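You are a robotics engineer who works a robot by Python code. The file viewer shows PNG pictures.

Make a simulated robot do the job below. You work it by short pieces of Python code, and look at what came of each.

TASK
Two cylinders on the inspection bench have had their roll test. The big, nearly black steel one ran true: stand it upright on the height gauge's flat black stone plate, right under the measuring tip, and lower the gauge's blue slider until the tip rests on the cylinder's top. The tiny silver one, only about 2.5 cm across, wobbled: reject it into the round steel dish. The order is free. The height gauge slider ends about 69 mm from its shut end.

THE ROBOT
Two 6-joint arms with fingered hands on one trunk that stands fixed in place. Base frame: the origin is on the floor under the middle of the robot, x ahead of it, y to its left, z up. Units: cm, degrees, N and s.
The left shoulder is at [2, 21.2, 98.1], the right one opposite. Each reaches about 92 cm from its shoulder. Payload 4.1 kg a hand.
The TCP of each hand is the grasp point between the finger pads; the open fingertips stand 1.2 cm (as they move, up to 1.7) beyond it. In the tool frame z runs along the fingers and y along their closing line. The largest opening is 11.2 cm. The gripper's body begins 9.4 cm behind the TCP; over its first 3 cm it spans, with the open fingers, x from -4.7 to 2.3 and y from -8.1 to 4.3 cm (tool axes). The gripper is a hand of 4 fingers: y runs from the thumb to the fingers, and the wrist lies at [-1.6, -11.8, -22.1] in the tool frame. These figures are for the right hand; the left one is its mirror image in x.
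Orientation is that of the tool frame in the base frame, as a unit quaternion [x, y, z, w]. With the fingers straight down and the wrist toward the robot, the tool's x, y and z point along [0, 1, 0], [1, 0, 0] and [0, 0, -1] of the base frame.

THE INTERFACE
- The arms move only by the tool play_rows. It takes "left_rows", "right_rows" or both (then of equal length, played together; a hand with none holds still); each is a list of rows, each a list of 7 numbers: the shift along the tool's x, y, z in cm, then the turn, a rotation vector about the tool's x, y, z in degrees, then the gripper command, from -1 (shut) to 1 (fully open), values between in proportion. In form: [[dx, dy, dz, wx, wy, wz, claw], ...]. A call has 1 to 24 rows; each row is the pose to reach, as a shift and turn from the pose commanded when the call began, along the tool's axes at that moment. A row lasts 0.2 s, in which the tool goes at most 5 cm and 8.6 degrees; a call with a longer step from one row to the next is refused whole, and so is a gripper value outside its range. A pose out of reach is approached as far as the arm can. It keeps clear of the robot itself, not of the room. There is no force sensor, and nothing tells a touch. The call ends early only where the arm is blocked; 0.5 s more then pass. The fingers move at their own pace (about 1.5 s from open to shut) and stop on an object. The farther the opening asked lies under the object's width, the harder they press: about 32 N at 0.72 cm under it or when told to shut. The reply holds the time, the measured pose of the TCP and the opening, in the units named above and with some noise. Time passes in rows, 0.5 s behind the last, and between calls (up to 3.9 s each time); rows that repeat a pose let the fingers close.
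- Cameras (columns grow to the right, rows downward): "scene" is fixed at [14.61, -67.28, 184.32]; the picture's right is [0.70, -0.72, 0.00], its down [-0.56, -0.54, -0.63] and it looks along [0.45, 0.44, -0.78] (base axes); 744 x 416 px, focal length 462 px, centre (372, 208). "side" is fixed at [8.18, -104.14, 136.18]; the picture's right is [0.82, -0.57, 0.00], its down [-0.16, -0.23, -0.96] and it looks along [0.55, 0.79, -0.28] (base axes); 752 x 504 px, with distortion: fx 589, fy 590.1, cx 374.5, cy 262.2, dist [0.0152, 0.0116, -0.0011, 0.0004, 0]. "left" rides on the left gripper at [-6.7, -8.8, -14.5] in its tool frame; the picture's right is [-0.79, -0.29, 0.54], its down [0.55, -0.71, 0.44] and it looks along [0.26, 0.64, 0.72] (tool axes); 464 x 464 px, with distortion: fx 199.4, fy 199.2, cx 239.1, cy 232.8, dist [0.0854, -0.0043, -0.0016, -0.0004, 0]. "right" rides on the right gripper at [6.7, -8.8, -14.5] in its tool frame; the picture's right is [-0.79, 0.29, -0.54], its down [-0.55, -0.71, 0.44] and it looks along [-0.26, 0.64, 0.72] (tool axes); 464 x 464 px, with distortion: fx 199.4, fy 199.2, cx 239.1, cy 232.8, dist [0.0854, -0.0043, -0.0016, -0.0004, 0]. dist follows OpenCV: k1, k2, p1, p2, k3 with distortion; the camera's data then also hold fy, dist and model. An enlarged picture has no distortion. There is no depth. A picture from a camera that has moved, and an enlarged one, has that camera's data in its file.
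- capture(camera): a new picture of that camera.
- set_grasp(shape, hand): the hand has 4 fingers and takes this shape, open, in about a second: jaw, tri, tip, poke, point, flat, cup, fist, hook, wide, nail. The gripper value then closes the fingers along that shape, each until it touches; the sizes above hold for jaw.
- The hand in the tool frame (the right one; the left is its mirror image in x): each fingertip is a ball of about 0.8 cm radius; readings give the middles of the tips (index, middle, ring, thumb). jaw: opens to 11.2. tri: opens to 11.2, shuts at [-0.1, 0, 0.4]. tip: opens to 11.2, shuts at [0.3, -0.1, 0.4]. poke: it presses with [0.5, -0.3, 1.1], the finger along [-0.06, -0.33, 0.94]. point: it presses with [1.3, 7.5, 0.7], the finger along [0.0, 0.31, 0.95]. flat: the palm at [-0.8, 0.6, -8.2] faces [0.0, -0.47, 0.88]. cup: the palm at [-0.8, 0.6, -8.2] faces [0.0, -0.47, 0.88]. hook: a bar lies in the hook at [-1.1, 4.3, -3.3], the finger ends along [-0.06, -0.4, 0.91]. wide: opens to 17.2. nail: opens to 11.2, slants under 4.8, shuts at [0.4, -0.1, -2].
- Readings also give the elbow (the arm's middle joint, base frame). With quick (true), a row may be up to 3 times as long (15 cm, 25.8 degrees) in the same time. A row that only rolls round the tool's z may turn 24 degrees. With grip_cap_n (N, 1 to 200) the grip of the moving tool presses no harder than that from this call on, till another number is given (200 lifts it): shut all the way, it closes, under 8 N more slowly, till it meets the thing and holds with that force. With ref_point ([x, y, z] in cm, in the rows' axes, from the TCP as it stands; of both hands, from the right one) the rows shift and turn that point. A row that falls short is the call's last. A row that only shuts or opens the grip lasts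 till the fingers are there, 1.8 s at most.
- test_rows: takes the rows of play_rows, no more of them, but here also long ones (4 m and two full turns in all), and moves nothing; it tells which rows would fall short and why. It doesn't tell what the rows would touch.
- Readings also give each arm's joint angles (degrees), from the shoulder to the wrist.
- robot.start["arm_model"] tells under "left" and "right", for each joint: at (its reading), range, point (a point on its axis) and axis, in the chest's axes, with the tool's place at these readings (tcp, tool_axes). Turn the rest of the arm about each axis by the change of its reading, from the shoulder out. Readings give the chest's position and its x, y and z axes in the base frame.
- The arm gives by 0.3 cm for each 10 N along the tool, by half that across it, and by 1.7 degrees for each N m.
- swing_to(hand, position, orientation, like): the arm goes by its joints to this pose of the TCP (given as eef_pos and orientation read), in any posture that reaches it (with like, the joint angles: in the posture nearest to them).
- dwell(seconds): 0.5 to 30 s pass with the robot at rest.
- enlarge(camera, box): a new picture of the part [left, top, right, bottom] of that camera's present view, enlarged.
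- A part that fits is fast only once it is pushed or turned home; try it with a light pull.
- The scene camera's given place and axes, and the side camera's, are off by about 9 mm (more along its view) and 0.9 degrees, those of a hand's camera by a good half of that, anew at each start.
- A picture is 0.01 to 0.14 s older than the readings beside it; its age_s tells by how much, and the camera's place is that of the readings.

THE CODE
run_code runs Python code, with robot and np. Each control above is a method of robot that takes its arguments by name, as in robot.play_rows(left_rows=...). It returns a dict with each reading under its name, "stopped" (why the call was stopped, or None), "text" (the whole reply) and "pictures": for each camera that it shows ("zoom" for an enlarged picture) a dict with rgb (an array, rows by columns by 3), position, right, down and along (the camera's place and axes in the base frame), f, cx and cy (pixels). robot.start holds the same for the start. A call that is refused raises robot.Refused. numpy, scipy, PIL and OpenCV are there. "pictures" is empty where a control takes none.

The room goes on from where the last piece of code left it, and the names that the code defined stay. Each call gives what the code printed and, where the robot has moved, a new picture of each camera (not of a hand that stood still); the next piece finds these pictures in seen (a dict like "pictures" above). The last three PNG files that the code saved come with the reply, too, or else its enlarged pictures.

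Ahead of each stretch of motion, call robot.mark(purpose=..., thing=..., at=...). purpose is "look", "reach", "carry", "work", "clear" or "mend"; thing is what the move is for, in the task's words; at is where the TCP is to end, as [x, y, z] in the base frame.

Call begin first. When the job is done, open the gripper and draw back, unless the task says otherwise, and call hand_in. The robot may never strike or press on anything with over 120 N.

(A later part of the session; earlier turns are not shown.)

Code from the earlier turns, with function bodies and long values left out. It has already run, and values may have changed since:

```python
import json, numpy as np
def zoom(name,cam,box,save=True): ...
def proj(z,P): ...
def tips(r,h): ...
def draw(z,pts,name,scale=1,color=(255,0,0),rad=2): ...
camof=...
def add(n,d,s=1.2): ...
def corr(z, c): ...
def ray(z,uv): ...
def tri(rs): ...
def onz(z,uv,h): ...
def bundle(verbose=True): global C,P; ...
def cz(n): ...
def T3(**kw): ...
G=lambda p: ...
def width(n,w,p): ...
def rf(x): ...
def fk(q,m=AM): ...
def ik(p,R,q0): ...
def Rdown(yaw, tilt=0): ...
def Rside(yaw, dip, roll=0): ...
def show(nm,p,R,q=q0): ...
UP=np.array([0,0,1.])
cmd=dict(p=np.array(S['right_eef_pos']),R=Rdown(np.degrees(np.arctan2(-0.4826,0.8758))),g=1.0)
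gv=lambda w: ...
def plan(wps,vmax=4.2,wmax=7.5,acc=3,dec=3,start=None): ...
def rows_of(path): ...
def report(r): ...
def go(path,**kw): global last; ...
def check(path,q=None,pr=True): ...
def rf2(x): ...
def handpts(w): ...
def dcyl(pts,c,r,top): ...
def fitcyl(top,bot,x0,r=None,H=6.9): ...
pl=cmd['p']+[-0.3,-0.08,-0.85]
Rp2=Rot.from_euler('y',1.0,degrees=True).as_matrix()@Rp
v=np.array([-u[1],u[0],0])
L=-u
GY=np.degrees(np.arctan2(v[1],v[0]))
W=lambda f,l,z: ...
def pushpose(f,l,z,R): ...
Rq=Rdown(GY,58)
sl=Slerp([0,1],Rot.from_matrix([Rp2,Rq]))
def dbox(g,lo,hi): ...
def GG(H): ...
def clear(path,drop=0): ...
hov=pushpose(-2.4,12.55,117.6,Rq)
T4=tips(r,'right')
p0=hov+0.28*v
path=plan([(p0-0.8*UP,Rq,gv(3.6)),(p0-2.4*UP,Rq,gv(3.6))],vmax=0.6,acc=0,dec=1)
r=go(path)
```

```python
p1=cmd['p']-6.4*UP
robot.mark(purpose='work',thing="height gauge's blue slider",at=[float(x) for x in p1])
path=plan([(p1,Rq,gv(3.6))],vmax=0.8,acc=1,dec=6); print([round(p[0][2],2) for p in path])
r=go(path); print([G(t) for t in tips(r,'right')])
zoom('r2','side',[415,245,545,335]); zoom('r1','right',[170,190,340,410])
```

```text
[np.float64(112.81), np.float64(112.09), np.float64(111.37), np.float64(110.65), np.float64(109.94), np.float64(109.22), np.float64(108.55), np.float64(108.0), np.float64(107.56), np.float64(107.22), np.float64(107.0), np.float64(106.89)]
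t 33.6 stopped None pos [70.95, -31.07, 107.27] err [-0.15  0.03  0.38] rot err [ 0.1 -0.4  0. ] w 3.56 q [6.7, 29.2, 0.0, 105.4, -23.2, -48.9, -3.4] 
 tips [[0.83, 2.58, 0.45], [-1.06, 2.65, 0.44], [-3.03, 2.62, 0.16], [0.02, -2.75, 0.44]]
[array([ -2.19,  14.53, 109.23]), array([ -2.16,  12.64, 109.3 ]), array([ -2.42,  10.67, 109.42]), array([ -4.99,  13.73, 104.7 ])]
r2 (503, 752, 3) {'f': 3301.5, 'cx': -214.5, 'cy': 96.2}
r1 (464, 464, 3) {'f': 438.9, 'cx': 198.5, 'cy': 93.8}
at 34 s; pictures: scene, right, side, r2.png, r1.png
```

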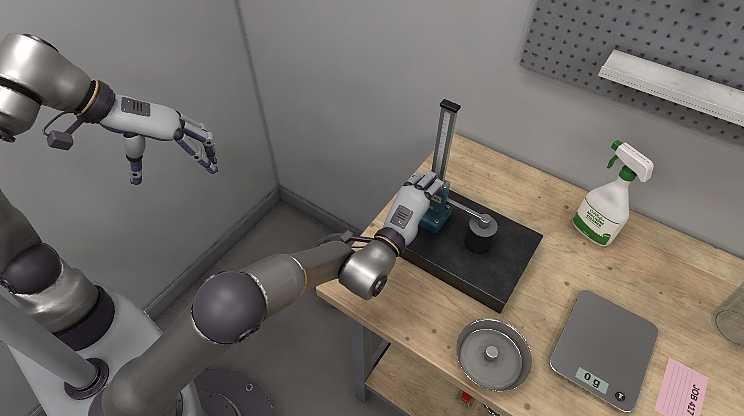

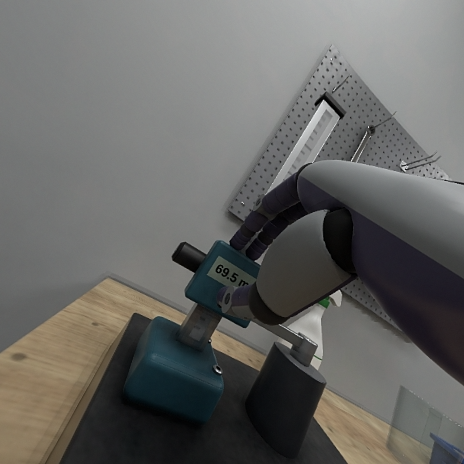

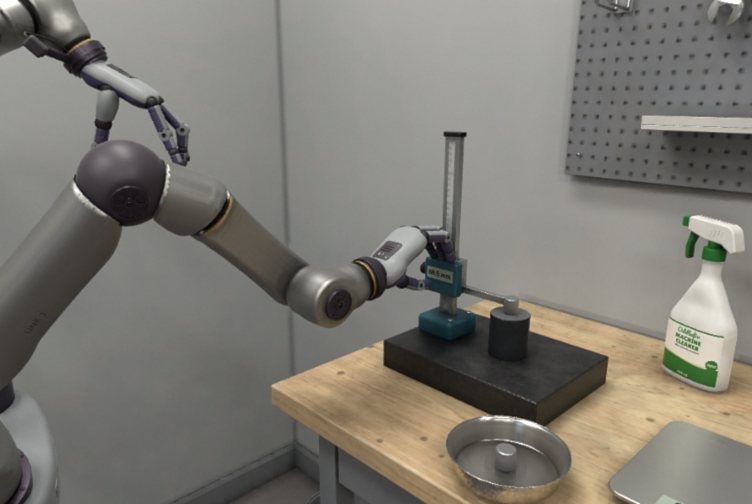

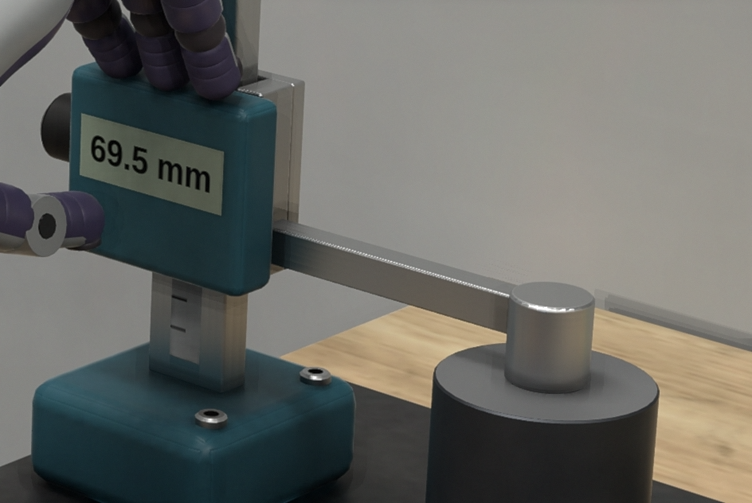

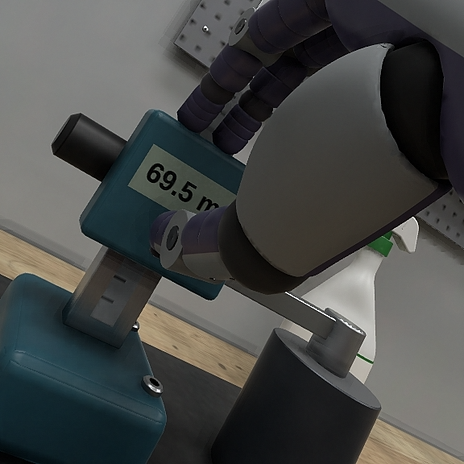

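```python
zoom('s1','right',[270,325,340,395]); zoom('s2','side',[480,290,540,335]); zoom('s3','scene',[460,205,510,255])
```

```text
s1 (464, 464, 3) {'f': 1359.7, 'cx': -201.2, 'cy': -601.0}
s2 (503, 752, 3) {'f': 6602.9, 'cx': -1141.5, 'cy': -310.9}
s3 (416, 744, 3) {'f': 3846.4, 'cx': -568.2, 'cy': 25.0}
at 34 s; pictures: s1.png, s2.png, s3.png
```

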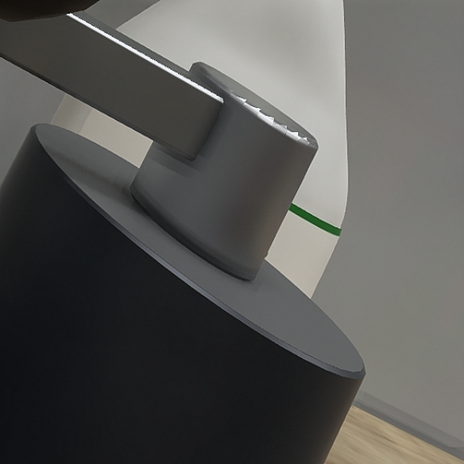

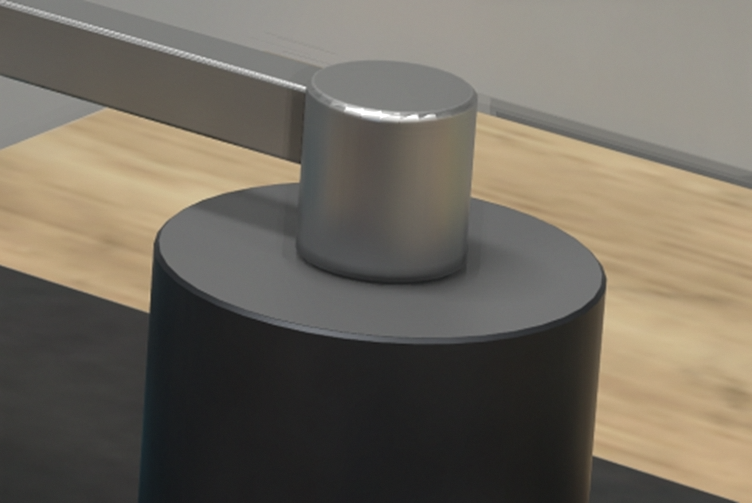

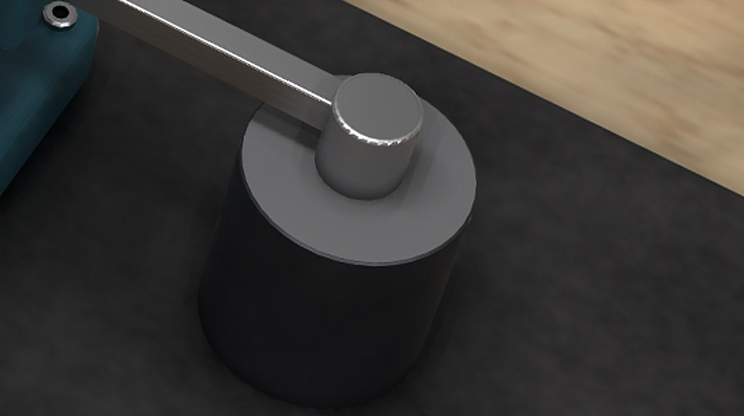

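```python
end=p1-16*v+8*UP
robot.mark(purpose='clear',thing="height gauge's blue slider",at=[float(x) for x in end])
path=plan([(p1+1.3*UP-0.35*v,Rq,gv(3.6)),(p1+3.3*UP-4*v,Rq,gv(4.6)),(end,Rdown(GY-3,50),1.0)],vmax=3.2,acc=3,dec=3)
check(path)
r=go(path)
zoom('t1','side',[415,245,585,380]); zoom('t2','scene',[400,165,560,400])
```

```text
[ 70.9 -31.1 107.7] -0.36 [  6.  28.   0. 105. -23. -48.  -3.] 0.0 [ 23. -34. 126.]
[ 70.  -31.3 108.9] -0.33 [  6.  26.   0. 107. -23. -47.  -3.] 0.0 [ 22. -34. 127.]
[ 67.7 -31.6 109.9] -0.21 [  7.  22.   0. 111. -23. -47.  -3.] 0.0 [ 19. -34. 128.]
[ 65.2 -32.1 111.1] -0.04 [  7.  18.   0. 115. -24. -47.  -3.] 0.0 [ 17. -35. 130.]
[ 62.6 -32.5 112.3] 0.18 [  7.  13.   0. 119. -23. -45.  -3.] 0.0 [ 14. -35. 131.]
[ 59.9 -32.9 113.3] 0.44 [  6.   8.   0. 121. -22. -41.  -3.] 0.0 [ 11. -35. 132.]
[ 57.6 -33.3 114.2] 0.7 [  6.   4.   0. 123. -21. -36.  -3.] 0.0 [  8. -34. 133.]
[ 56.1 -33.5 114.7] 0.9 [  5.   1.   0. 124. -20. -32.  -4.] 0.0 [  6. -34. 133.]
[ 55.3 -33.7 114.9] 1.0 [  5.  -1.   0. 124. -19. -30.  -4.] 0.0 [  5. -34. 133.]
t 35.9 stopped None pos [55.26, -33.74, 114.81] err [-0.04 -0.07 -0.08] rot err [-0.   0.2  0.1] w 10.23 q [4.5, -0.8, 0.0, 124.4, -18.8, -29.8, -4.4] 
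 tips [[1.03, 5.79, 0.47], [-1.09, 5.82, 0.47], [-3.37, 5.7, 0.01], [0.01, -6.08, 0.36]]
t1 (503, 752, 3) {'f': 2201.0, 'cx': -92.0, 'cy': 64.1}
t2 (416, 744, 3) {'f': 818.4, 'cx': 180.8, 'cy': 76.1}
at 36 s; pictures: scene, right, side, t1.png, t2.png
```

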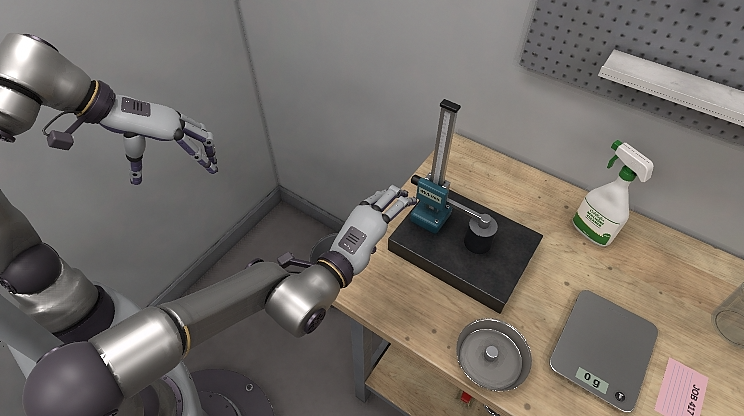

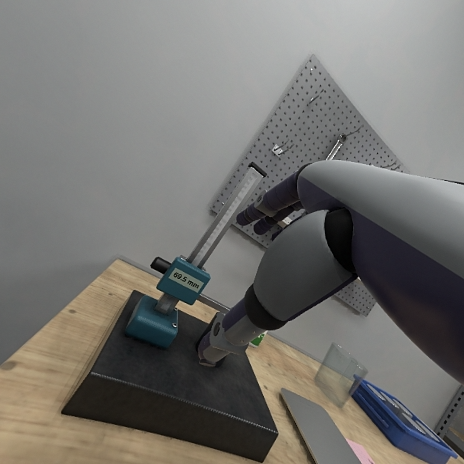

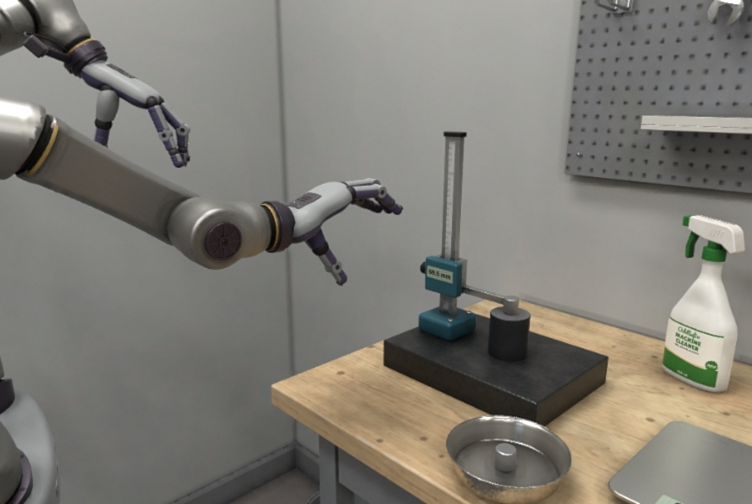

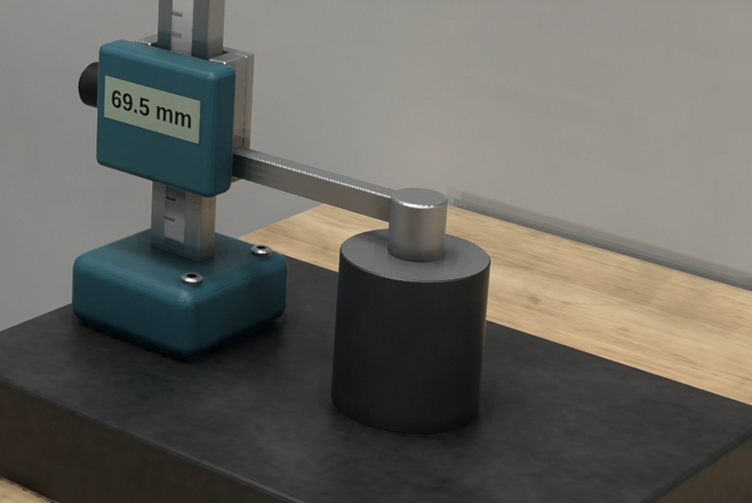

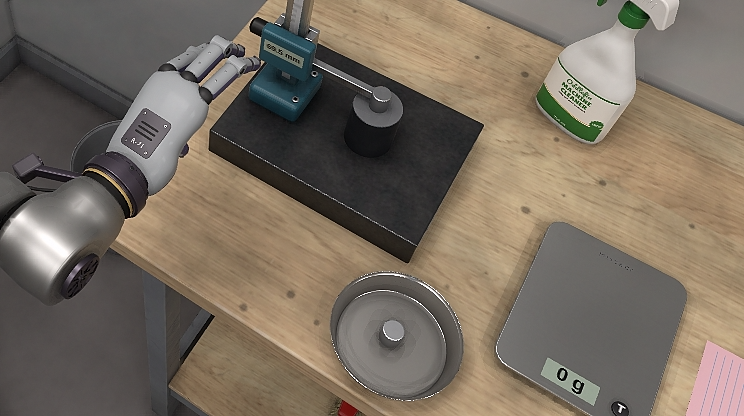

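Request:
hand_in()

```text
Handed in.
```

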